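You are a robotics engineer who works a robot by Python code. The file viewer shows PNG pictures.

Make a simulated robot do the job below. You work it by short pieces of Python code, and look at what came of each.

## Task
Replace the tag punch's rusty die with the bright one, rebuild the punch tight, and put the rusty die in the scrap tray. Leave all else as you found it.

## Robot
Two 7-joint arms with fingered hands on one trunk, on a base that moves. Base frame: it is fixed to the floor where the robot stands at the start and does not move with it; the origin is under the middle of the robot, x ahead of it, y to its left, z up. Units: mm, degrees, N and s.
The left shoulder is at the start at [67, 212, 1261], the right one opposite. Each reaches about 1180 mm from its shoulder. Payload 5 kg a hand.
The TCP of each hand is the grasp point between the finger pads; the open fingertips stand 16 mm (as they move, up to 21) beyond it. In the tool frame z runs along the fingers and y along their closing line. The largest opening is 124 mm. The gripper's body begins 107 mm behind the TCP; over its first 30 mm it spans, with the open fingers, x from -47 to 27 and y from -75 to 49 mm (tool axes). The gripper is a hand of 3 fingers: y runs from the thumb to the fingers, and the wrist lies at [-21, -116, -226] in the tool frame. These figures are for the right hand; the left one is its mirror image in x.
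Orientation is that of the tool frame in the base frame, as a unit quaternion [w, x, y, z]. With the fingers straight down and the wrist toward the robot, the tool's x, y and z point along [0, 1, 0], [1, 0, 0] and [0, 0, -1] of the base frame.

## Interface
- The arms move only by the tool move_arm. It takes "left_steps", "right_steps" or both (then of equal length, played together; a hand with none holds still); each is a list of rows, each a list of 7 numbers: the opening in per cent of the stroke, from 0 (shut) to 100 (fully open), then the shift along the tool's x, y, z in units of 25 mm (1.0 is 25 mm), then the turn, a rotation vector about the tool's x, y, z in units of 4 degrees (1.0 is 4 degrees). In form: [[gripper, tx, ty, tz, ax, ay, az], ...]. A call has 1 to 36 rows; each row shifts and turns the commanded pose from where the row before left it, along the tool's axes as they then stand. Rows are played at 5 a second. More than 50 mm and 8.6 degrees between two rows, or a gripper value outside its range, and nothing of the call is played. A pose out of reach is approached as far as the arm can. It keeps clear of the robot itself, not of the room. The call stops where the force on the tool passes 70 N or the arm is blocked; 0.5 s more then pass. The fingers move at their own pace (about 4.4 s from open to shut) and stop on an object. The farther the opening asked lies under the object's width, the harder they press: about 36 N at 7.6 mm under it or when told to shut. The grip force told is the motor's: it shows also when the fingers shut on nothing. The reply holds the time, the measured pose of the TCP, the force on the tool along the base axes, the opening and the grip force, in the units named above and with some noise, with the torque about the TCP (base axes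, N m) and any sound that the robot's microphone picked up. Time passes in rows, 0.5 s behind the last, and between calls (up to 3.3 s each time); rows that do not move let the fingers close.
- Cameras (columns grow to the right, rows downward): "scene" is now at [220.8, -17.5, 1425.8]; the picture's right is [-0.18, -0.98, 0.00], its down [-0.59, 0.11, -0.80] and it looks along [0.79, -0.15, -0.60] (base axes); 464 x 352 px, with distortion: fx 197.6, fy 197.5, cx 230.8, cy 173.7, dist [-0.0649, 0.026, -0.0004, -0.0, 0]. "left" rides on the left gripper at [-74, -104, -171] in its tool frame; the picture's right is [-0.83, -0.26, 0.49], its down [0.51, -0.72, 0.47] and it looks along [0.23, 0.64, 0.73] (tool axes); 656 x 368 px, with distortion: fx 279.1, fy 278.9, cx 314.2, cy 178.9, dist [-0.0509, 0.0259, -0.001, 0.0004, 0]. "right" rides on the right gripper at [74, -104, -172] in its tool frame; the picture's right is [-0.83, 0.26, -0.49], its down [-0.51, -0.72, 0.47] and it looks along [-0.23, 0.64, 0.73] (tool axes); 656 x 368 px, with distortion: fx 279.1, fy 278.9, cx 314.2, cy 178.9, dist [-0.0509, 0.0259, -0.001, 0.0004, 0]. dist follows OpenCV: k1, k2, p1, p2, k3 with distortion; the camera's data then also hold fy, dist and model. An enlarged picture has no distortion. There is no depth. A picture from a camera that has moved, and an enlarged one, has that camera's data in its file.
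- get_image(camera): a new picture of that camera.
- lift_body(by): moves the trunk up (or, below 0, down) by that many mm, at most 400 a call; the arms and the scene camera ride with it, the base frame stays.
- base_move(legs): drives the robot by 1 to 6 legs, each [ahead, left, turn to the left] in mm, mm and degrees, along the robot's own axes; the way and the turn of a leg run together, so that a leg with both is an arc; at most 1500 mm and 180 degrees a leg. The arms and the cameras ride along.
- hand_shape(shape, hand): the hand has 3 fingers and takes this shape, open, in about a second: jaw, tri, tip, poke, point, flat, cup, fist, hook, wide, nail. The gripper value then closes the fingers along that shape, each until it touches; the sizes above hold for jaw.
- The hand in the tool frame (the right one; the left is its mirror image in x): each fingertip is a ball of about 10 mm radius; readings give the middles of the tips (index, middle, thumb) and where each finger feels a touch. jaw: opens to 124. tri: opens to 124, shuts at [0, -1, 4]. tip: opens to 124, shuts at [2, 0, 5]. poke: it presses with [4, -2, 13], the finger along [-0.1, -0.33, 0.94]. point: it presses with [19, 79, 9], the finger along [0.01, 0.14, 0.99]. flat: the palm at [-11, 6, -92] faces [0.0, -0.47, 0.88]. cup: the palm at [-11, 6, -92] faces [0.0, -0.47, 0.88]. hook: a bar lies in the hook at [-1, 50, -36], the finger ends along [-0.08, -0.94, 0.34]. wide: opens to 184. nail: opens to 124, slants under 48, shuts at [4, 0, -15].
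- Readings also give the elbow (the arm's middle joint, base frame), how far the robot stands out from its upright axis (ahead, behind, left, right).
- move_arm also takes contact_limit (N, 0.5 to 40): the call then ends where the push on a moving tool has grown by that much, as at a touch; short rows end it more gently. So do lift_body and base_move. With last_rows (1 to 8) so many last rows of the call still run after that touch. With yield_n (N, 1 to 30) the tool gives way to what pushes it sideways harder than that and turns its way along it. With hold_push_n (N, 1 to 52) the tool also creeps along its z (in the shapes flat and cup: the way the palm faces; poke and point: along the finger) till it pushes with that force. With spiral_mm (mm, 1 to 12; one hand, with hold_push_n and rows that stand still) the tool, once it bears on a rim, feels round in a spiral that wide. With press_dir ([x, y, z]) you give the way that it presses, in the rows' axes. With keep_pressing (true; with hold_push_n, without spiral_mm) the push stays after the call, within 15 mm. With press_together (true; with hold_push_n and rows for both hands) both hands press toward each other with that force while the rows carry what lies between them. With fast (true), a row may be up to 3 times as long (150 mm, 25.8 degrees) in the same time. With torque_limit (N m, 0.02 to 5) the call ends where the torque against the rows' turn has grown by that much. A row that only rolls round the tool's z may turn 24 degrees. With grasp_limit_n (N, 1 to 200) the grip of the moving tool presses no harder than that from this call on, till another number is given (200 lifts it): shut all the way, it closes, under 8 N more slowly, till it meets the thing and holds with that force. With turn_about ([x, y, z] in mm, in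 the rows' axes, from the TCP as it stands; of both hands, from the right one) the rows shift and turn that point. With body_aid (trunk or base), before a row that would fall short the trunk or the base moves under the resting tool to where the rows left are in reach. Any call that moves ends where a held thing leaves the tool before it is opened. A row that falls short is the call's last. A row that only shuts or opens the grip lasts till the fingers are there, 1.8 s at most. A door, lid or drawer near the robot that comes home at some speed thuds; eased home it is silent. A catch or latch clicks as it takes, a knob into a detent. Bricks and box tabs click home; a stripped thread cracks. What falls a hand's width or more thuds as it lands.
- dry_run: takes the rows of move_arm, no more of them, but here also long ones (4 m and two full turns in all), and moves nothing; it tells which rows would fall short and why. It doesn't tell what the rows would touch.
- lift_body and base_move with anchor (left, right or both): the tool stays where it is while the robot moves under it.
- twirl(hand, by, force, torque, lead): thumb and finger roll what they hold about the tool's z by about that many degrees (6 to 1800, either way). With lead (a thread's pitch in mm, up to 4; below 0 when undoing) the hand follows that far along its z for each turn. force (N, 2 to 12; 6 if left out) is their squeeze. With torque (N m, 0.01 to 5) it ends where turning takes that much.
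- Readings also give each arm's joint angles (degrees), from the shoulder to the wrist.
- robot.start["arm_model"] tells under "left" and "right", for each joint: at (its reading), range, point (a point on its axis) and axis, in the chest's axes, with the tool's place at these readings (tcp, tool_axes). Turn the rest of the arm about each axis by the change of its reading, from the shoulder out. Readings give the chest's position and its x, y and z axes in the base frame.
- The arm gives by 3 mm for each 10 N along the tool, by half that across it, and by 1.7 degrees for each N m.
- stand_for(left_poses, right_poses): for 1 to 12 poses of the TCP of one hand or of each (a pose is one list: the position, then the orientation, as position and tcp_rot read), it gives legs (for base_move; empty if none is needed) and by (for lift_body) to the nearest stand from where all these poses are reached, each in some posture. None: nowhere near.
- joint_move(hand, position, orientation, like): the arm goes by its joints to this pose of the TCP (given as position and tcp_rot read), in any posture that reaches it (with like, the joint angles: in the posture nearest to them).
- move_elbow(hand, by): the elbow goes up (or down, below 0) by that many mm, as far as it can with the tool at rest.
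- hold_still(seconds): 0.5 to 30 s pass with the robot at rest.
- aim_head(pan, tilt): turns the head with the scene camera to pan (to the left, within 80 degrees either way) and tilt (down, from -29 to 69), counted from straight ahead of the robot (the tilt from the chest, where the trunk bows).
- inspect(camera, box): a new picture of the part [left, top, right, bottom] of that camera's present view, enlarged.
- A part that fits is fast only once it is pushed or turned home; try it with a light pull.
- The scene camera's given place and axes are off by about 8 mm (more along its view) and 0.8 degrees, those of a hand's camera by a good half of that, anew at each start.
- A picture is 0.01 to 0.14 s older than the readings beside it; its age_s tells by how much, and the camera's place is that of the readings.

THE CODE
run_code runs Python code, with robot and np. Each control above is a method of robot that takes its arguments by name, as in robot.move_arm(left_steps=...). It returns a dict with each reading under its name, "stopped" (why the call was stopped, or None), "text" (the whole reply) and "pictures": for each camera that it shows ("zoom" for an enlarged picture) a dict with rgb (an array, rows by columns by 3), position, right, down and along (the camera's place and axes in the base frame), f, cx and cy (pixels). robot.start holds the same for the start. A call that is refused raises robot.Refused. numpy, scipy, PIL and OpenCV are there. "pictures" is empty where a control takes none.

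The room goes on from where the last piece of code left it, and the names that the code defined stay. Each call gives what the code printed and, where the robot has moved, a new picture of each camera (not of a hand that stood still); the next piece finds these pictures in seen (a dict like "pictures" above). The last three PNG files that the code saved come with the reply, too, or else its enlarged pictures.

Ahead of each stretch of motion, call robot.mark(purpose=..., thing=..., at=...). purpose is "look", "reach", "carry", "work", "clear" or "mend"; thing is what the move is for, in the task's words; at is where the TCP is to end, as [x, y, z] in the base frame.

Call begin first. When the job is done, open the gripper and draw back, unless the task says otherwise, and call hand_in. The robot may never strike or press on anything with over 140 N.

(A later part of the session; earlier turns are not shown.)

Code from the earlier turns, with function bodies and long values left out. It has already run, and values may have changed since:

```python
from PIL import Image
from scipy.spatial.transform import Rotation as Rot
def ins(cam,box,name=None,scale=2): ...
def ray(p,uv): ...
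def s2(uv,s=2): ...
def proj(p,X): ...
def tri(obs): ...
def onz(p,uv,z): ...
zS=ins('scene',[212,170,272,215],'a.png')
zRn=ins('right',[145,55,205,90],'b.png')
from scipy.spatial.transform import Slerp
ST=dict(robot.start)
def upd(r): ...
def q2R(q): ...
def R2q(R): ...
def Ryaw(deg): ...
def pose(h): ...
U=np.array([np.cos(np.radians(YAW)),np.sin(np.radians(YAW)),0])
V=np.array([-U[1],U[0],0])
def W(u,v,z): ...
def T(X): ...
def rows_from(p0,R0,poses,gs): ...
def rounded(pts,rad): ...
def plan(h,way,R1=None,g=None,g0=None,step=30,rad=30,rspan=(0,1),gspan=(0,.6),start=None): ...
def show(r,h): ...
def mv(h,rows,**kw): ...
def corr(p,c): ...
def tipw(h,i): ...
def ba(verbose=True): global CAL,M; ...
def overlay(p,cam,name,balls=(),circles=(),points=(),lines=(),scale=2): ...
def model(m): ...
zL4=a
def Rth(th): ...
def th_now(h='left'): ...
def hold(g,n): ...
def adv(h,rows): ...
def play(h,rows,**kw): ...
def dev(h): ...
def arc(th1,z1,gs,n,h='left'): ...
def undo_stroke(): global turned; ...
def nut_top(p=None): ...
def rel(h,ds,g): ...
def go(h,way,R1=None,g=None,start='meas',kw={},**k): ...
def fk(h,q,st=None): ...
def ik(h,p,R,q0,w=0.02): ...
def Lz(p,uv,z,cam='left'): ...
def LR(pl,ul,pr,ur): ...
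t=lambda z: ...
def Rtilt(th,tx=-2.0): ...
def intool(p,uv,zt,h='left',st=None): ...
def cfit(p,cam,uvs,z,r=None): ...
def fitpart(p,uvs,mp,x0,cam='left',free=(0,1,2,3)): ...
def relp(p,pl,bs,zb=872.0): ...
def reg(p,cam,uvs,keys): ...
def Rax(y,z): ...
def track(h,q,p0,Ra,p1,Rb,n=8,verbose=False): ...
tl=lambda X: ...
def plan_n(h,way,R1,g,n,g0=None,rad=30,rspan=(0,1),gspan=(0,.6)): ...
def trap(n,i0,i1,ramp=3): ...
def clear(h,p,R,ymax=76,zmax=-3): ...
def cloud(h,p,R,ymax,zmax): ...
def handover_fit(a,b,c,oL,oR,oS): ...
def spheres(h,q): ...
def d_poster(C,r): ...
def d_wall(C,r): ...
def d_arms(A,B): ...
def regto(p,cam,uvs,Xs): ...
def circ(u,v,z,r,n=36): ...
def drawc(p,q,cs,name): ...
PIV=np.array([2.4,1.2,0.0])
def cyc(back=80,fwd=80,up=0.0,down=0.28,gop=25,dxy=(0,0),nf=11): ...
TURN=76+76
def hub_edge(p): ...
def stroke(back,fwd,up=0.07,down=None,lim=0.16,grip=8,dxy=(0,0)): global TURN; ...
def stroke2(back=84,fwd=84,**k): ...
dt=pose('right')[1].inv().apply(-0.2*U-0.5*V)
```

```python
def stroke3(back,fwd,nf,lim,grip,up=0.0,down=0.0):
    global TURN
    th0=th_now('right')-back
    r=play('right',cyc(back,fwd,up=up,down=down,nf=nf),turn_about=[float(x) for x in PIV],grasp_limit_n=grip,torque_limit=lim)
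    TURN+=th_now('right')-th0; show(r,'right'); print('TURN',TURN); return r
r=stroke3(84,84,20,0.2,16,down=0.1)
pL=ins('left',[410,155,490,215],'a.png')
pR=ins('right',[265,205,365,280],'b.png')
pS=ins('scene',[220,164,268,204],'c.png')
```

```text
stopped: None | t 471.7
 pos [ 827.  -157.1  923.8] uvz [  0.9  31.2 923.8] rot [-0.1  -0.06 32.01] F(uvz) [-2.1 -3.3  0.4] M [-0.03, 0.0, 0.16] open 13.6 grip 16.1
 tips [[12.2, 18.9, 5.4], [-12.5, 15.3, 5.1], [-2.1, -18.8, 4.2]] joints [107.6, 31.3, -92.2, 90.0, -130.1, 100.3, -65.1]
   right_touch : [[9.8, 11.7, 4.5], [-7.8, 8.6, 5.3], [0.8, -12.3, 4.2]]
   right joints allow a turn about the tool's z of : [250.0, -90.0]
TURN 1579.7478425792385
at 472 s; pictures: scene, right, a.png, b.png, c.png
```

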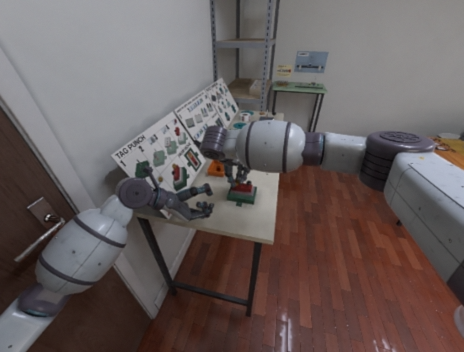

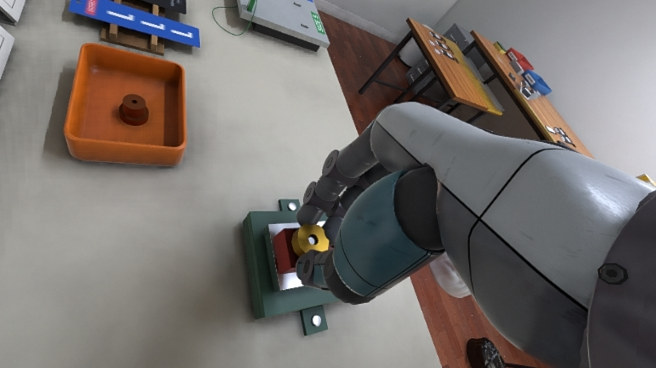

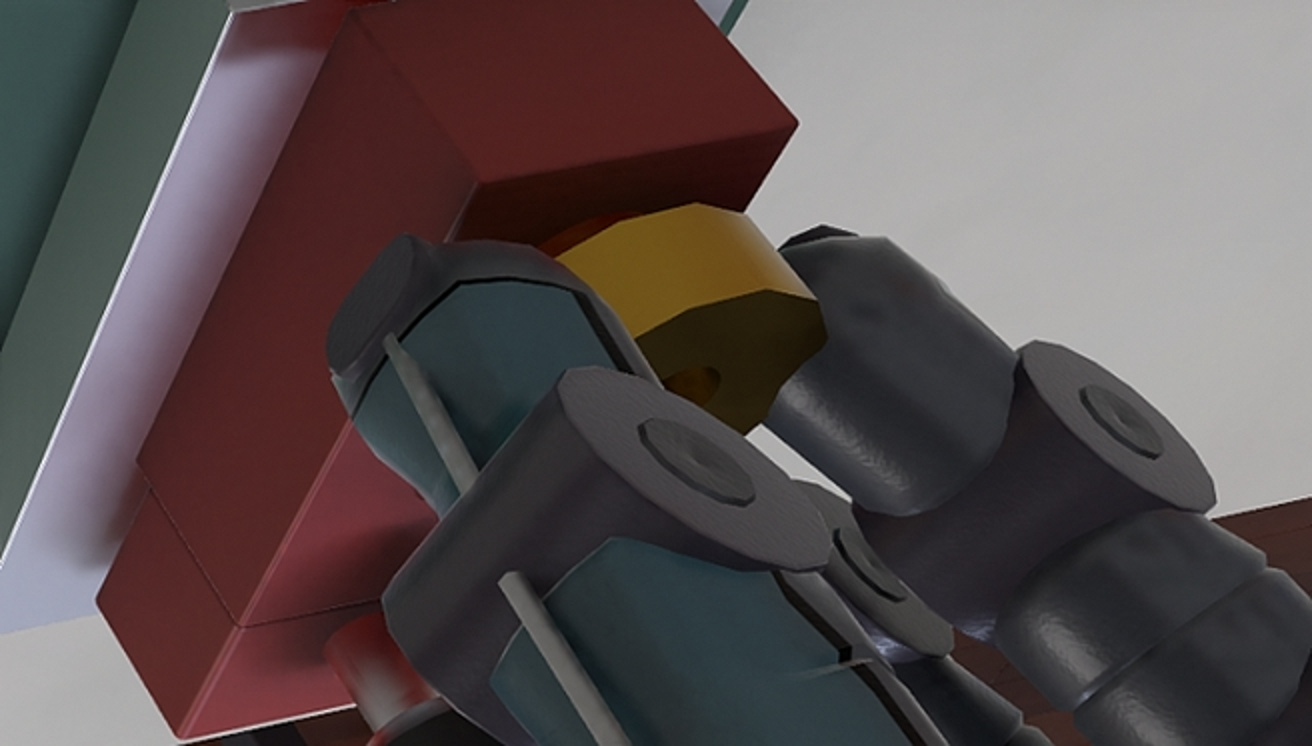

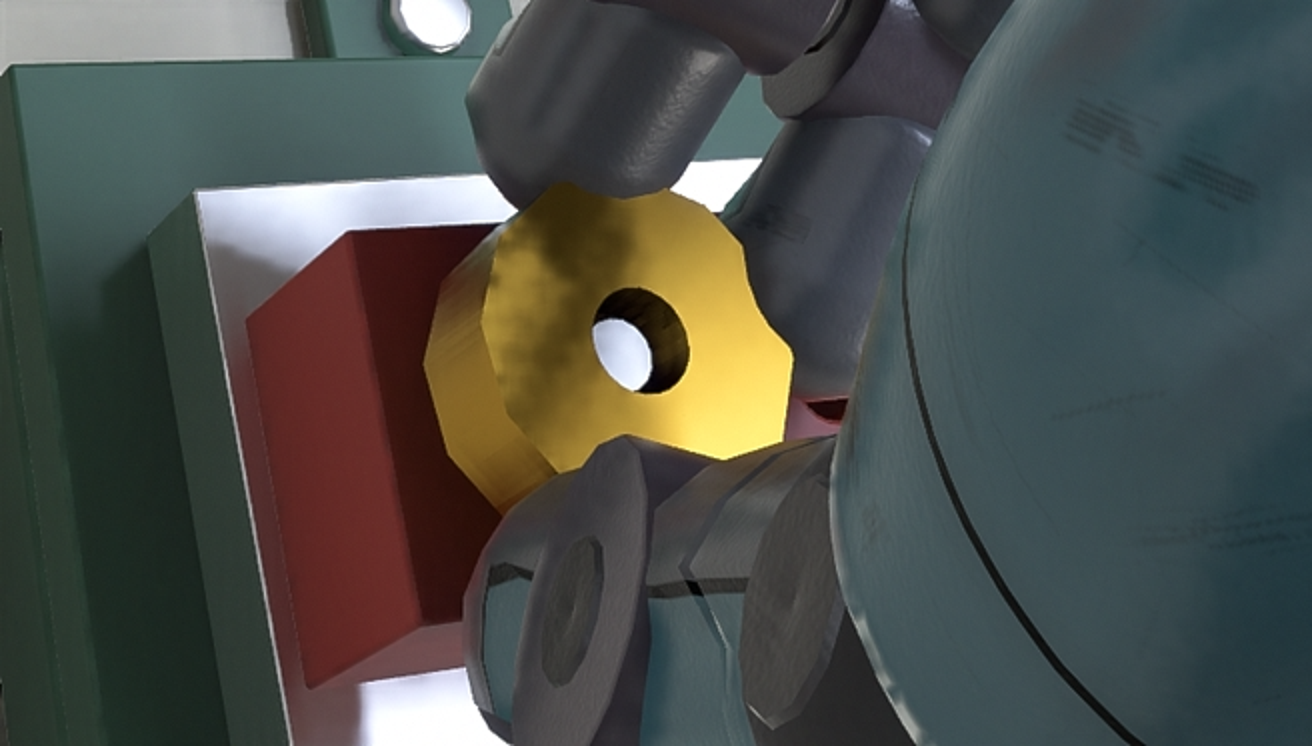

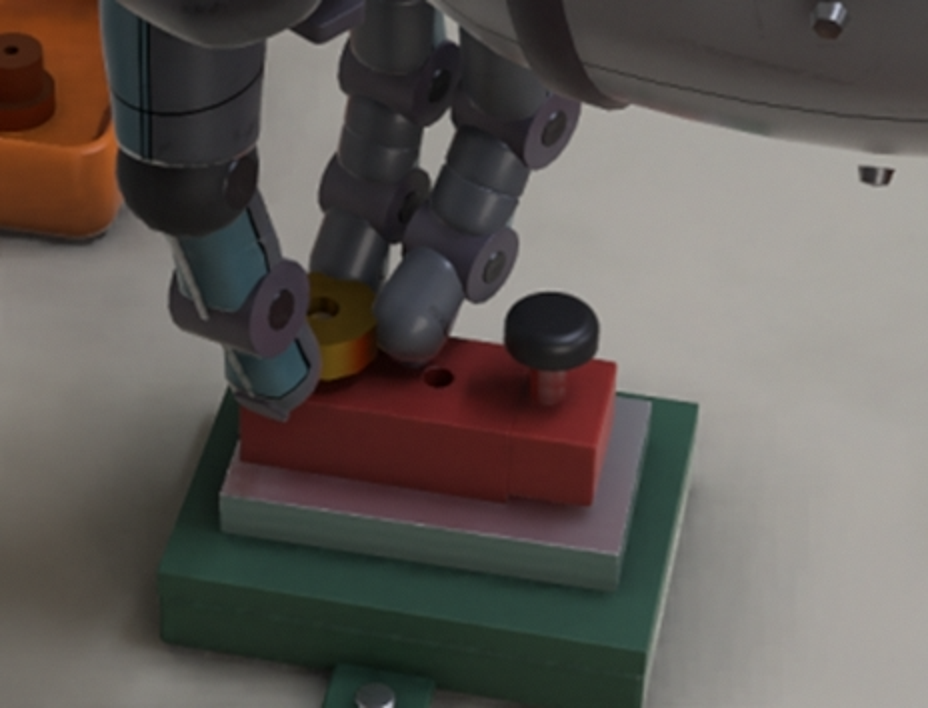

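```python
r=stroke3(70,68,26,0.33,24)
pL=ins('left',[410,155,490,215],'a.png')
pR=ins('right',[265,205,365,280],'b.png')
pS=ins('scene',[220,164,268,204],'c.png')
```

```text
stopped: stopped in row 31 (right hand): the torque grew by the amount asked; the commanded pose is now the measured one | t 483.2
 pos [ 829.  -155.8  925.8] uvz [  2.16  33.23 925.8 ] rot [-0.1  -0.06 20.44] F(uvz) [-0.45  3.32 -0.3 ] M [-0.01, -0.01, 0.41] open 15.8 grip 24.1
 tips [[12.3, 17.3, 4.4], [-13.3, 16.2, 3.8], [-0.8, -20.6, 3.6]] joints [108.6, 33.9, -93.5, 93.1, -131.9, 93.4, -73.7]
   right_touch : [[7.9, 11.7, 5.1], [-9.6, 8.9, 3.9], [1.1, -12.8, 3.1]]
   right joints allow a turn about the tool's z of : [260.0, -80.0]
   stopped in row 31 (right hand) : the torque grew by the amount asked; the commanded pose is now the measured one
TURN 1638.1795528817022
at 483 s; pictures: scene, right, a.png, b.png, c.png
```

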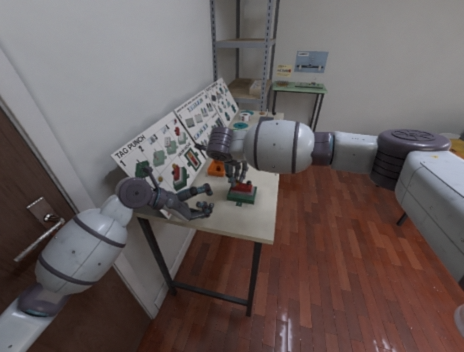

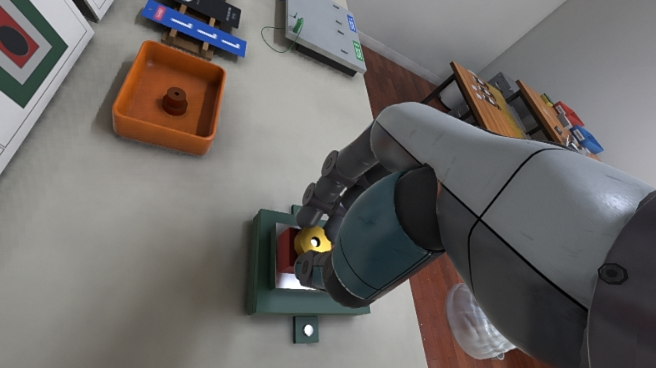

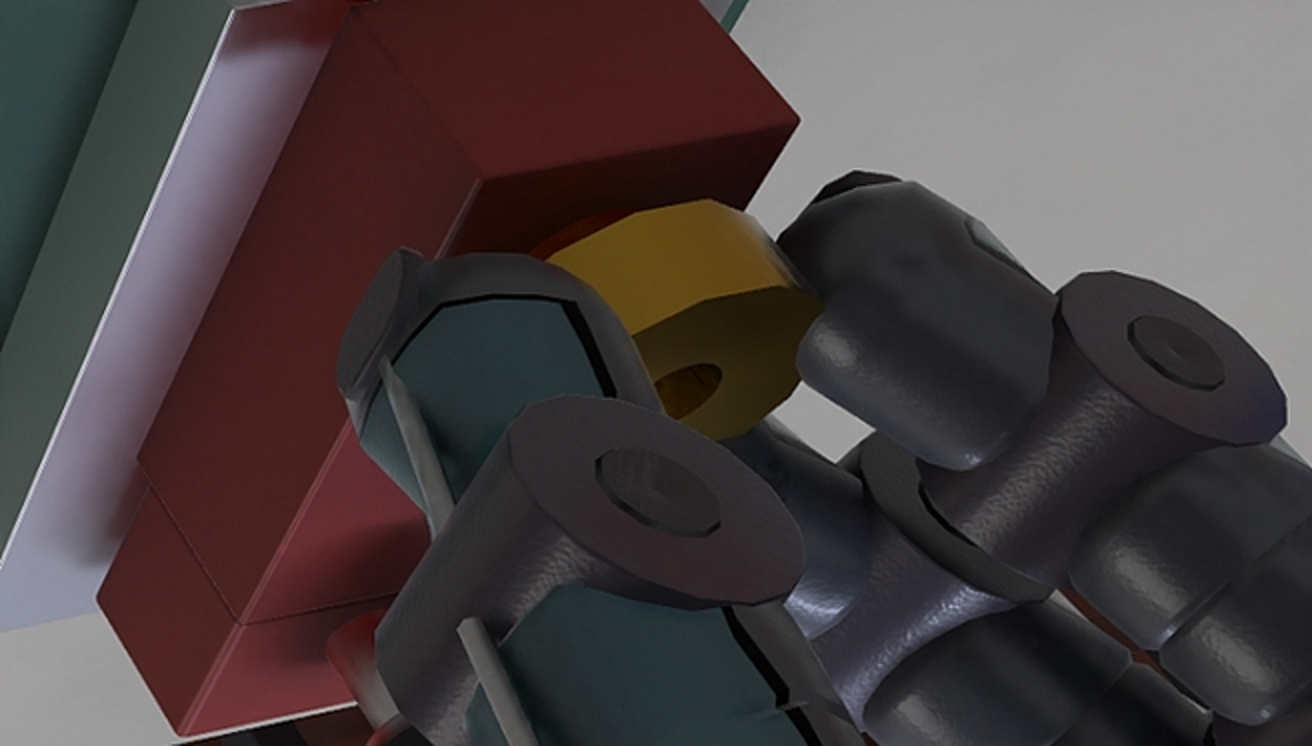

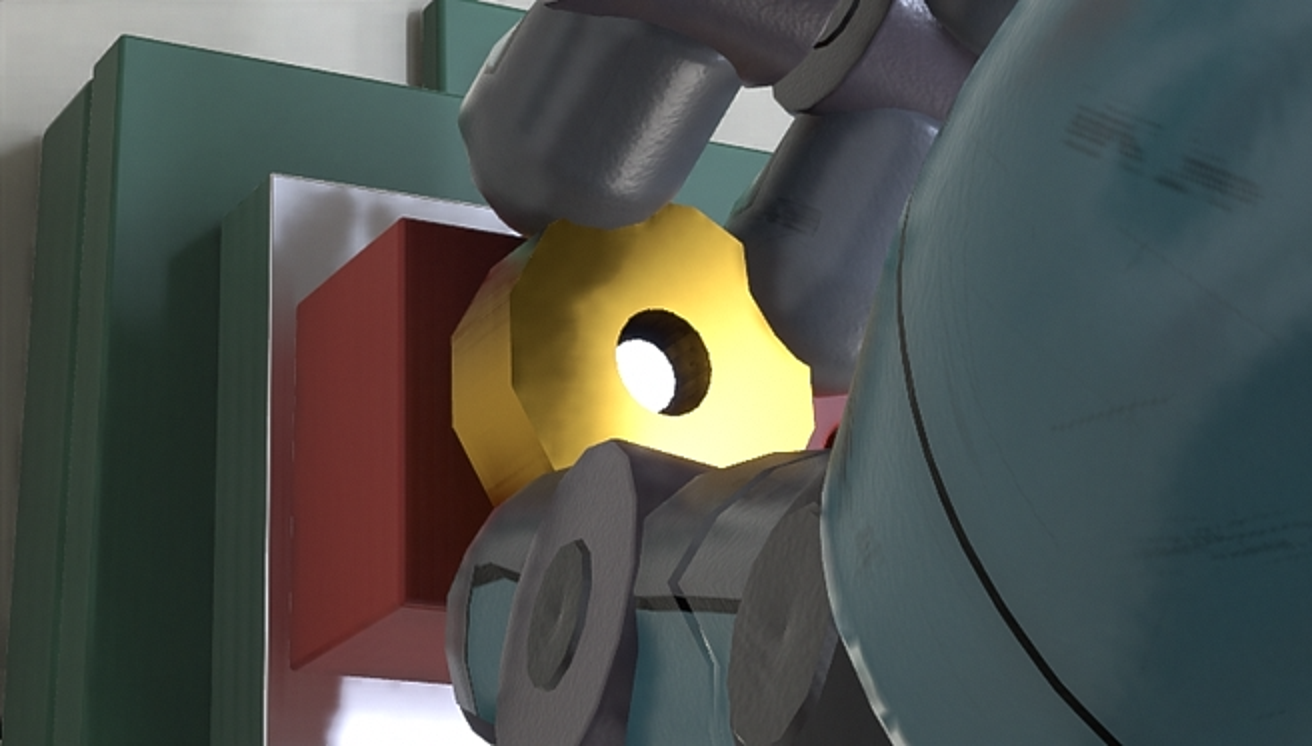

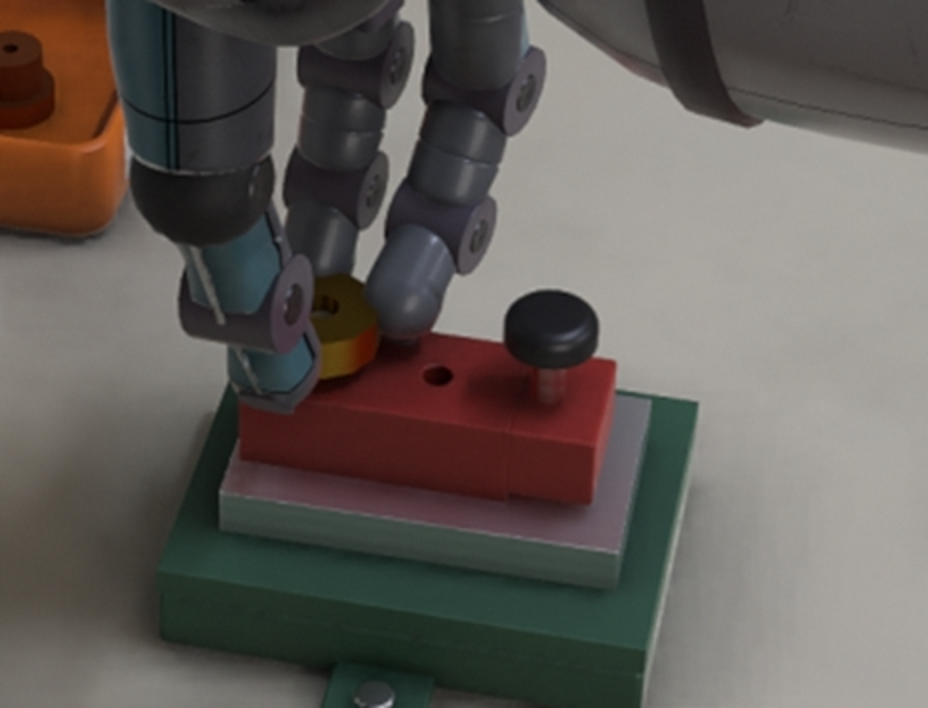

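```python
print([k for k in r if 'sound' in k], r['text'][-400:])
pN=ins('scene',[212,170,272,215])
im=Image.new('RGB',(pN['rgb'].shape[1]*2,pN['rgb'].shape[0])); im.paste(Image.fromarray(zS['rgb']),(0,0)); im.paste(Image.fromarray(pN['rgb']),(pN['rgb'].shape[1],0))
im.resize((im.width*3//2,im.height*3//2),Image.BICUBIC).save('a.png')
ins('scene',[105,105,215,195],'b.png')
a=Image.fromarray(zL4['rgb']); b=Image.fromarray(zRn['rgb']); im=Image.new('RGB',(a.width+b.width,max(a.height,b.height))); im.paste(a,(0,0)); im.paste(b,(a.width,0)); im.save('c.png')
print(T(zS['position']),T(pN['position']))
```

```text
[] 80.0]
trunk travel left (down, up): [-453.0, 111.0]
robot x, y, heading: [-0.0, 0.2, 0.0]
stands out: [885.0, 260.0, 531.0, 530.0]
chest position: [49.3, -0.2, 1268.5]
chest axes: [[0.9032, -0.0001, -0.4293], [0.0001, 1.0, 0.0001], [0.4293, -0.0001, 0.9032]]
head pan, tilt: [-10.6, 36.6]
stopped in row 31 (right hand): the torque grew by the amount asked; the commanded pose is now the measured one
[-607.5   -98.47 1425.8 ] [-606.79  -98.35 1423.9 ]
at 483 s; pictures: a.png, b.png, c.png
```

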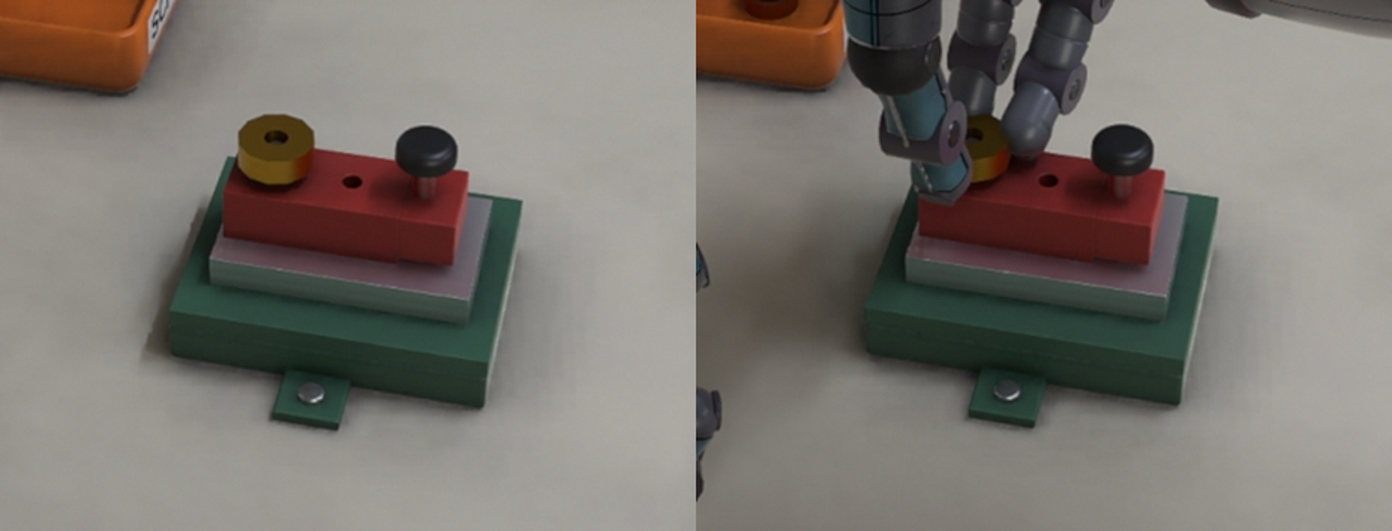

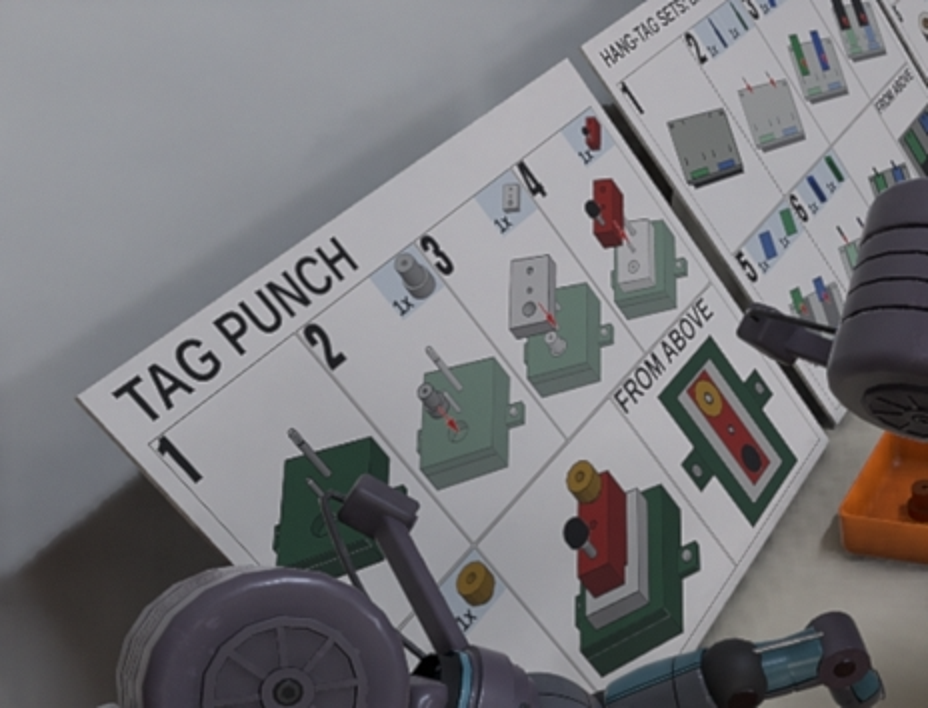

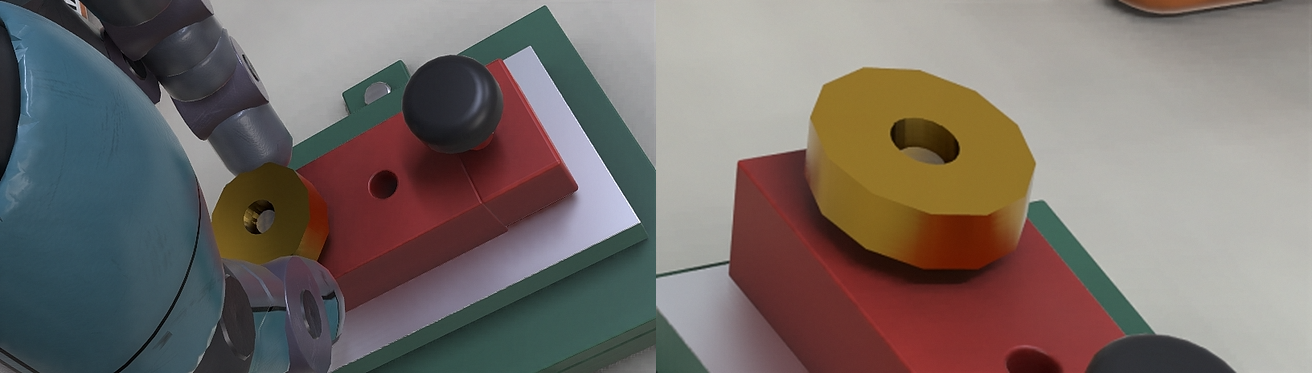

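```python
p0,R0=pose('right'); t=T(p0); end=W(-50,-60,1060); n=14
ez=trap(n,0,13,3); exy=trap(n,4,14,3); sl=Slerp([0,1],Rot.concatenate([R0,Rth(0)]))
poses=[(W(t[0]+(-50-t[0])*a,t[1]+(-60-t[1])*a,t[2]+(1060-t[2])*b),sl(a)) for a,b in zip(exy,ez)]
rows=hold(28,1)+rows_from(p0,R0,poses,[28,28,28,28,32,36,40,44,48,52,56,60,60,60])
d=robot.dry_run(right_steps=rows); print(d['text'][:200])
q=np.array(ST['right_joint angles']); SL=spheres('left',np.array(ST['left_joint angles'])); ds_=[]
for P_,R_ in poses:
    q,e=ik('right',P_,R_,q); ds_.append(round(d_arms(SL,spheres('right',q))))
print(ds_)
if 'every row is in reach' in d['text'] and min(ds_)>30:
    robot.mark(purpose='clear',thing='thumb nut of the tag punch',at=[float(x) for x in end])
    r=play('right',rows); show(r,'right')
    pL=ins('left',[365,110,505,225],'a.png')
    pS=ins('scene',[200,152,272,214],'b.png')
    ins('left',[515,0,656,100],'c.png')
```

```text
every row is in reach
right fingertips at the last pose, as now bent (base frame): [[762.0, -215.0, 1054.0], [751.0, -237.0, 1055.0], [723.0, -211.0, 1056.0]]
[72, 76, 77, 77, 77, 78, 81, 86, 95, 103, 111, 118, 123, 125]
stopped: None | t 487.7
 pos [ 741.5 -218.9 1059.3] uvz [ -50.47  -60.94 1059.3 ] rot [-0.16  0.04  0.83] F(uvz) [-0.19 -0.31 -0.3 ] M [-0.01, 0.0, 0.0] open 71.4 grip 0.1
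 tips [[12.5, 47.0, 5.0], [-11.9, 46.3, 5.2], [-0.2, -48.0, 2.9]] joints [116.8, 51.4, -88.6, 114.0, -125.2, 90.5, -92.3]
   right joints allow a turn about the tool's z of : [290.0, -60.0]
at 488 s; pictures: scene, right, a.png, b.png, c.png
```

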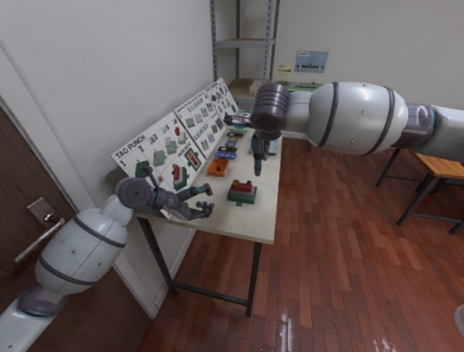

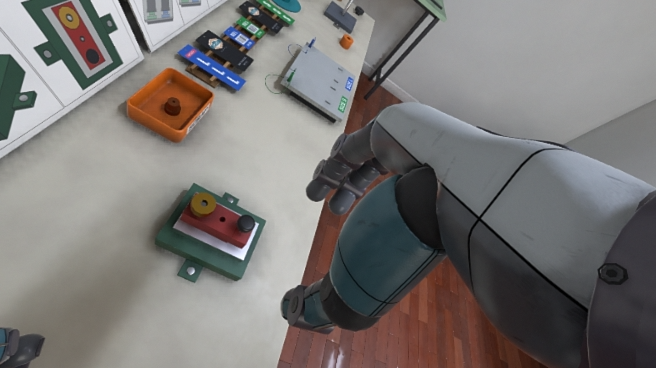

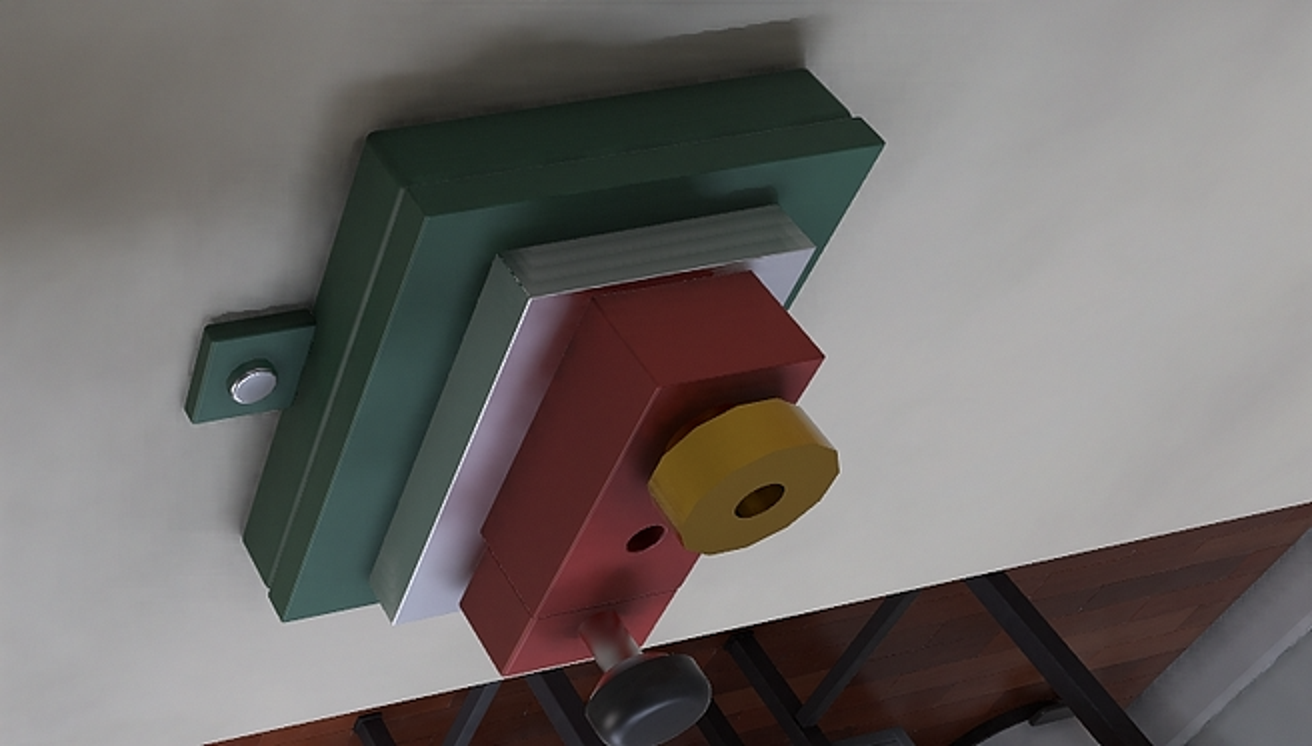

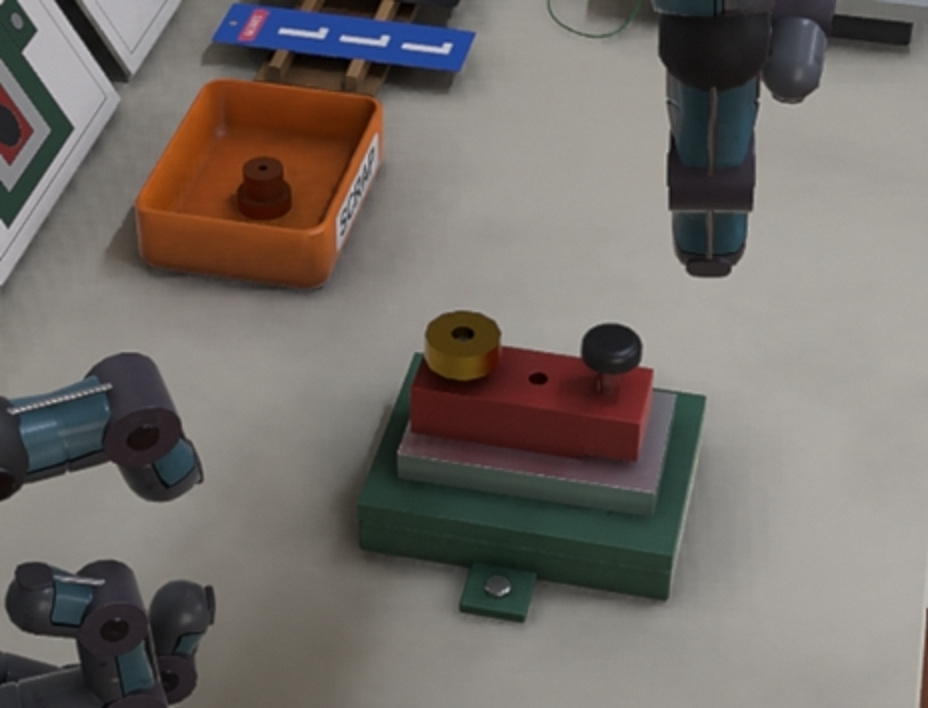

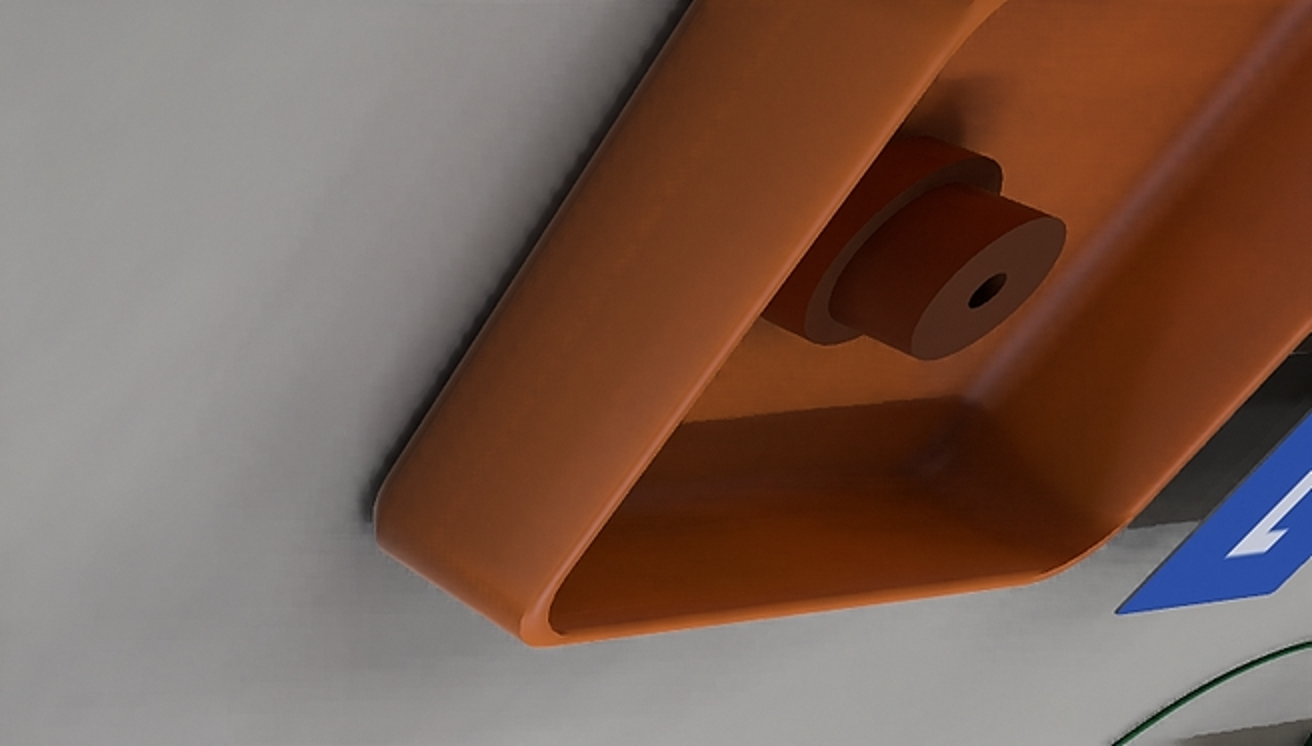

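```python
a=Image.fromarray(robot.start['pictures']['scene']['rgb']).crop((100,70,300,250)); b=Image.fromarray(robot.get_image(camera='scene')['pictures']['scene']['rgb']).crop((100,70,300,250))
im=Image.new('RGB',(400,180)); im.paste(a,(0,0)); im.paste(b,(200,0)); im.resize((1400,630),Image.BICUBIC).save('a.png')
ins('right',[145,175,275,290],'b.png');
```

```text
at 488 s; pictures: a.png, b.png
```

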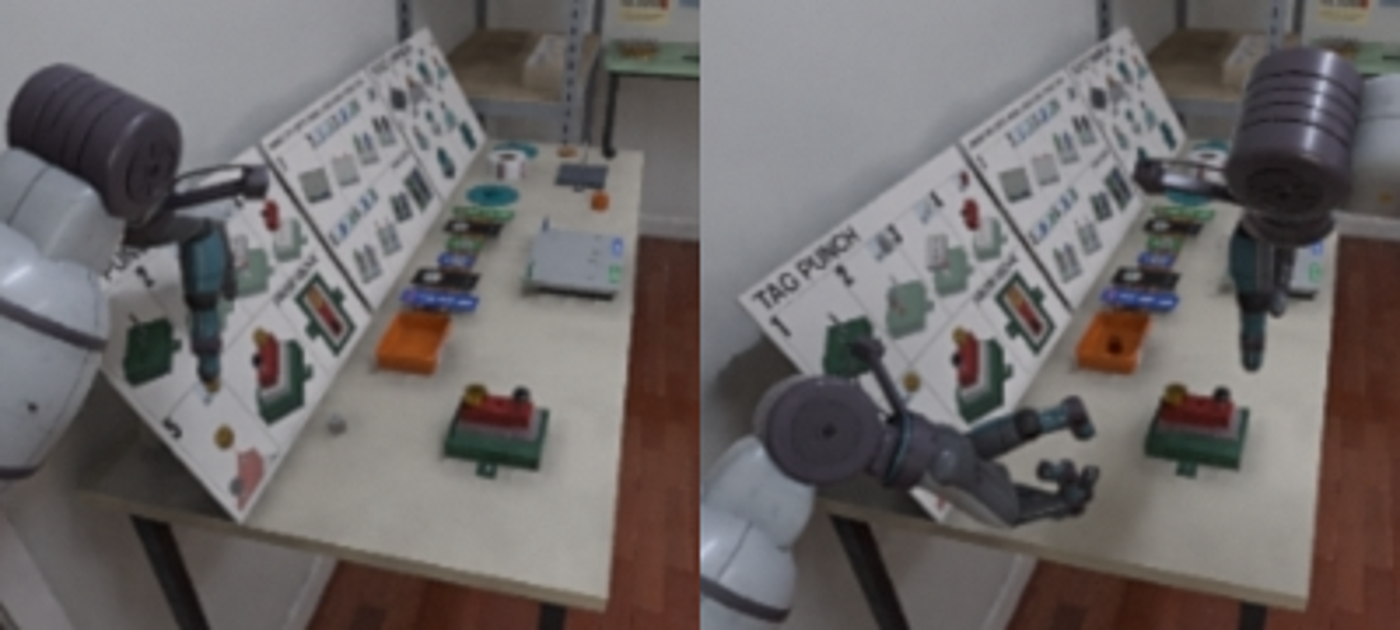

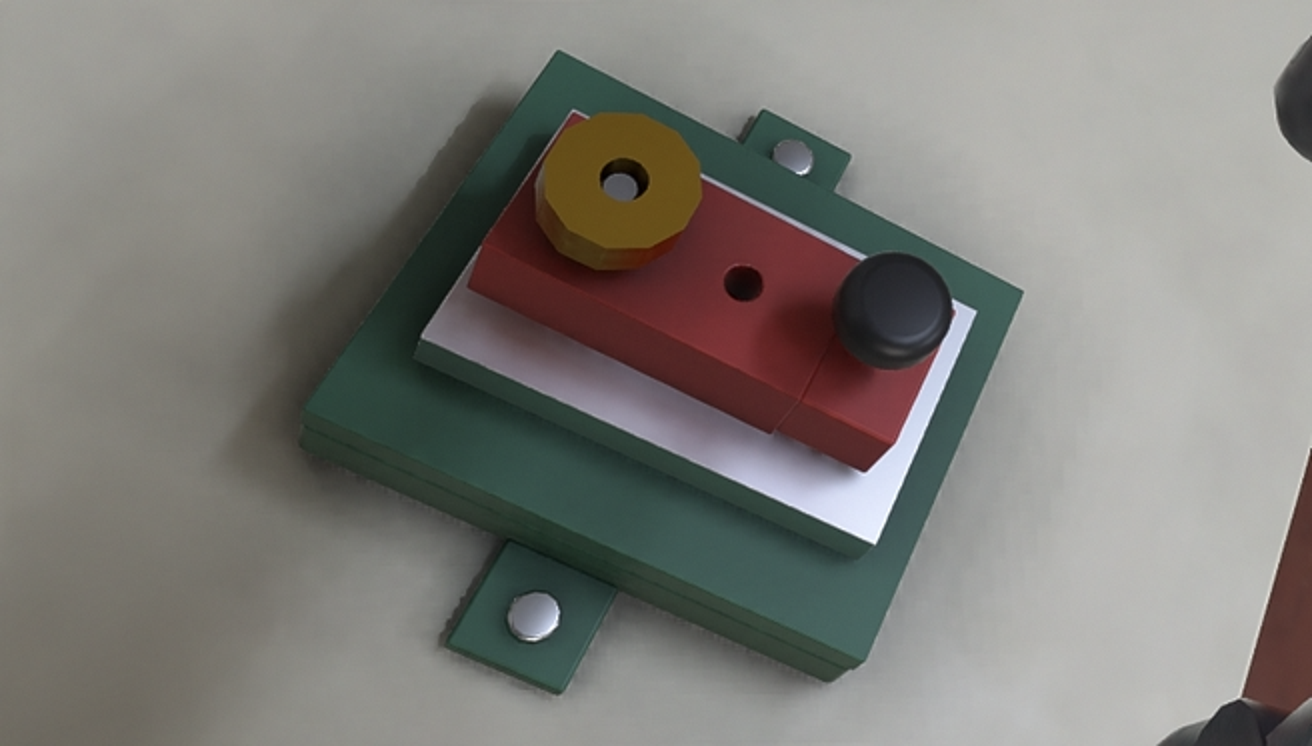

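Request:
hand_in()

```text
Handed in.
```

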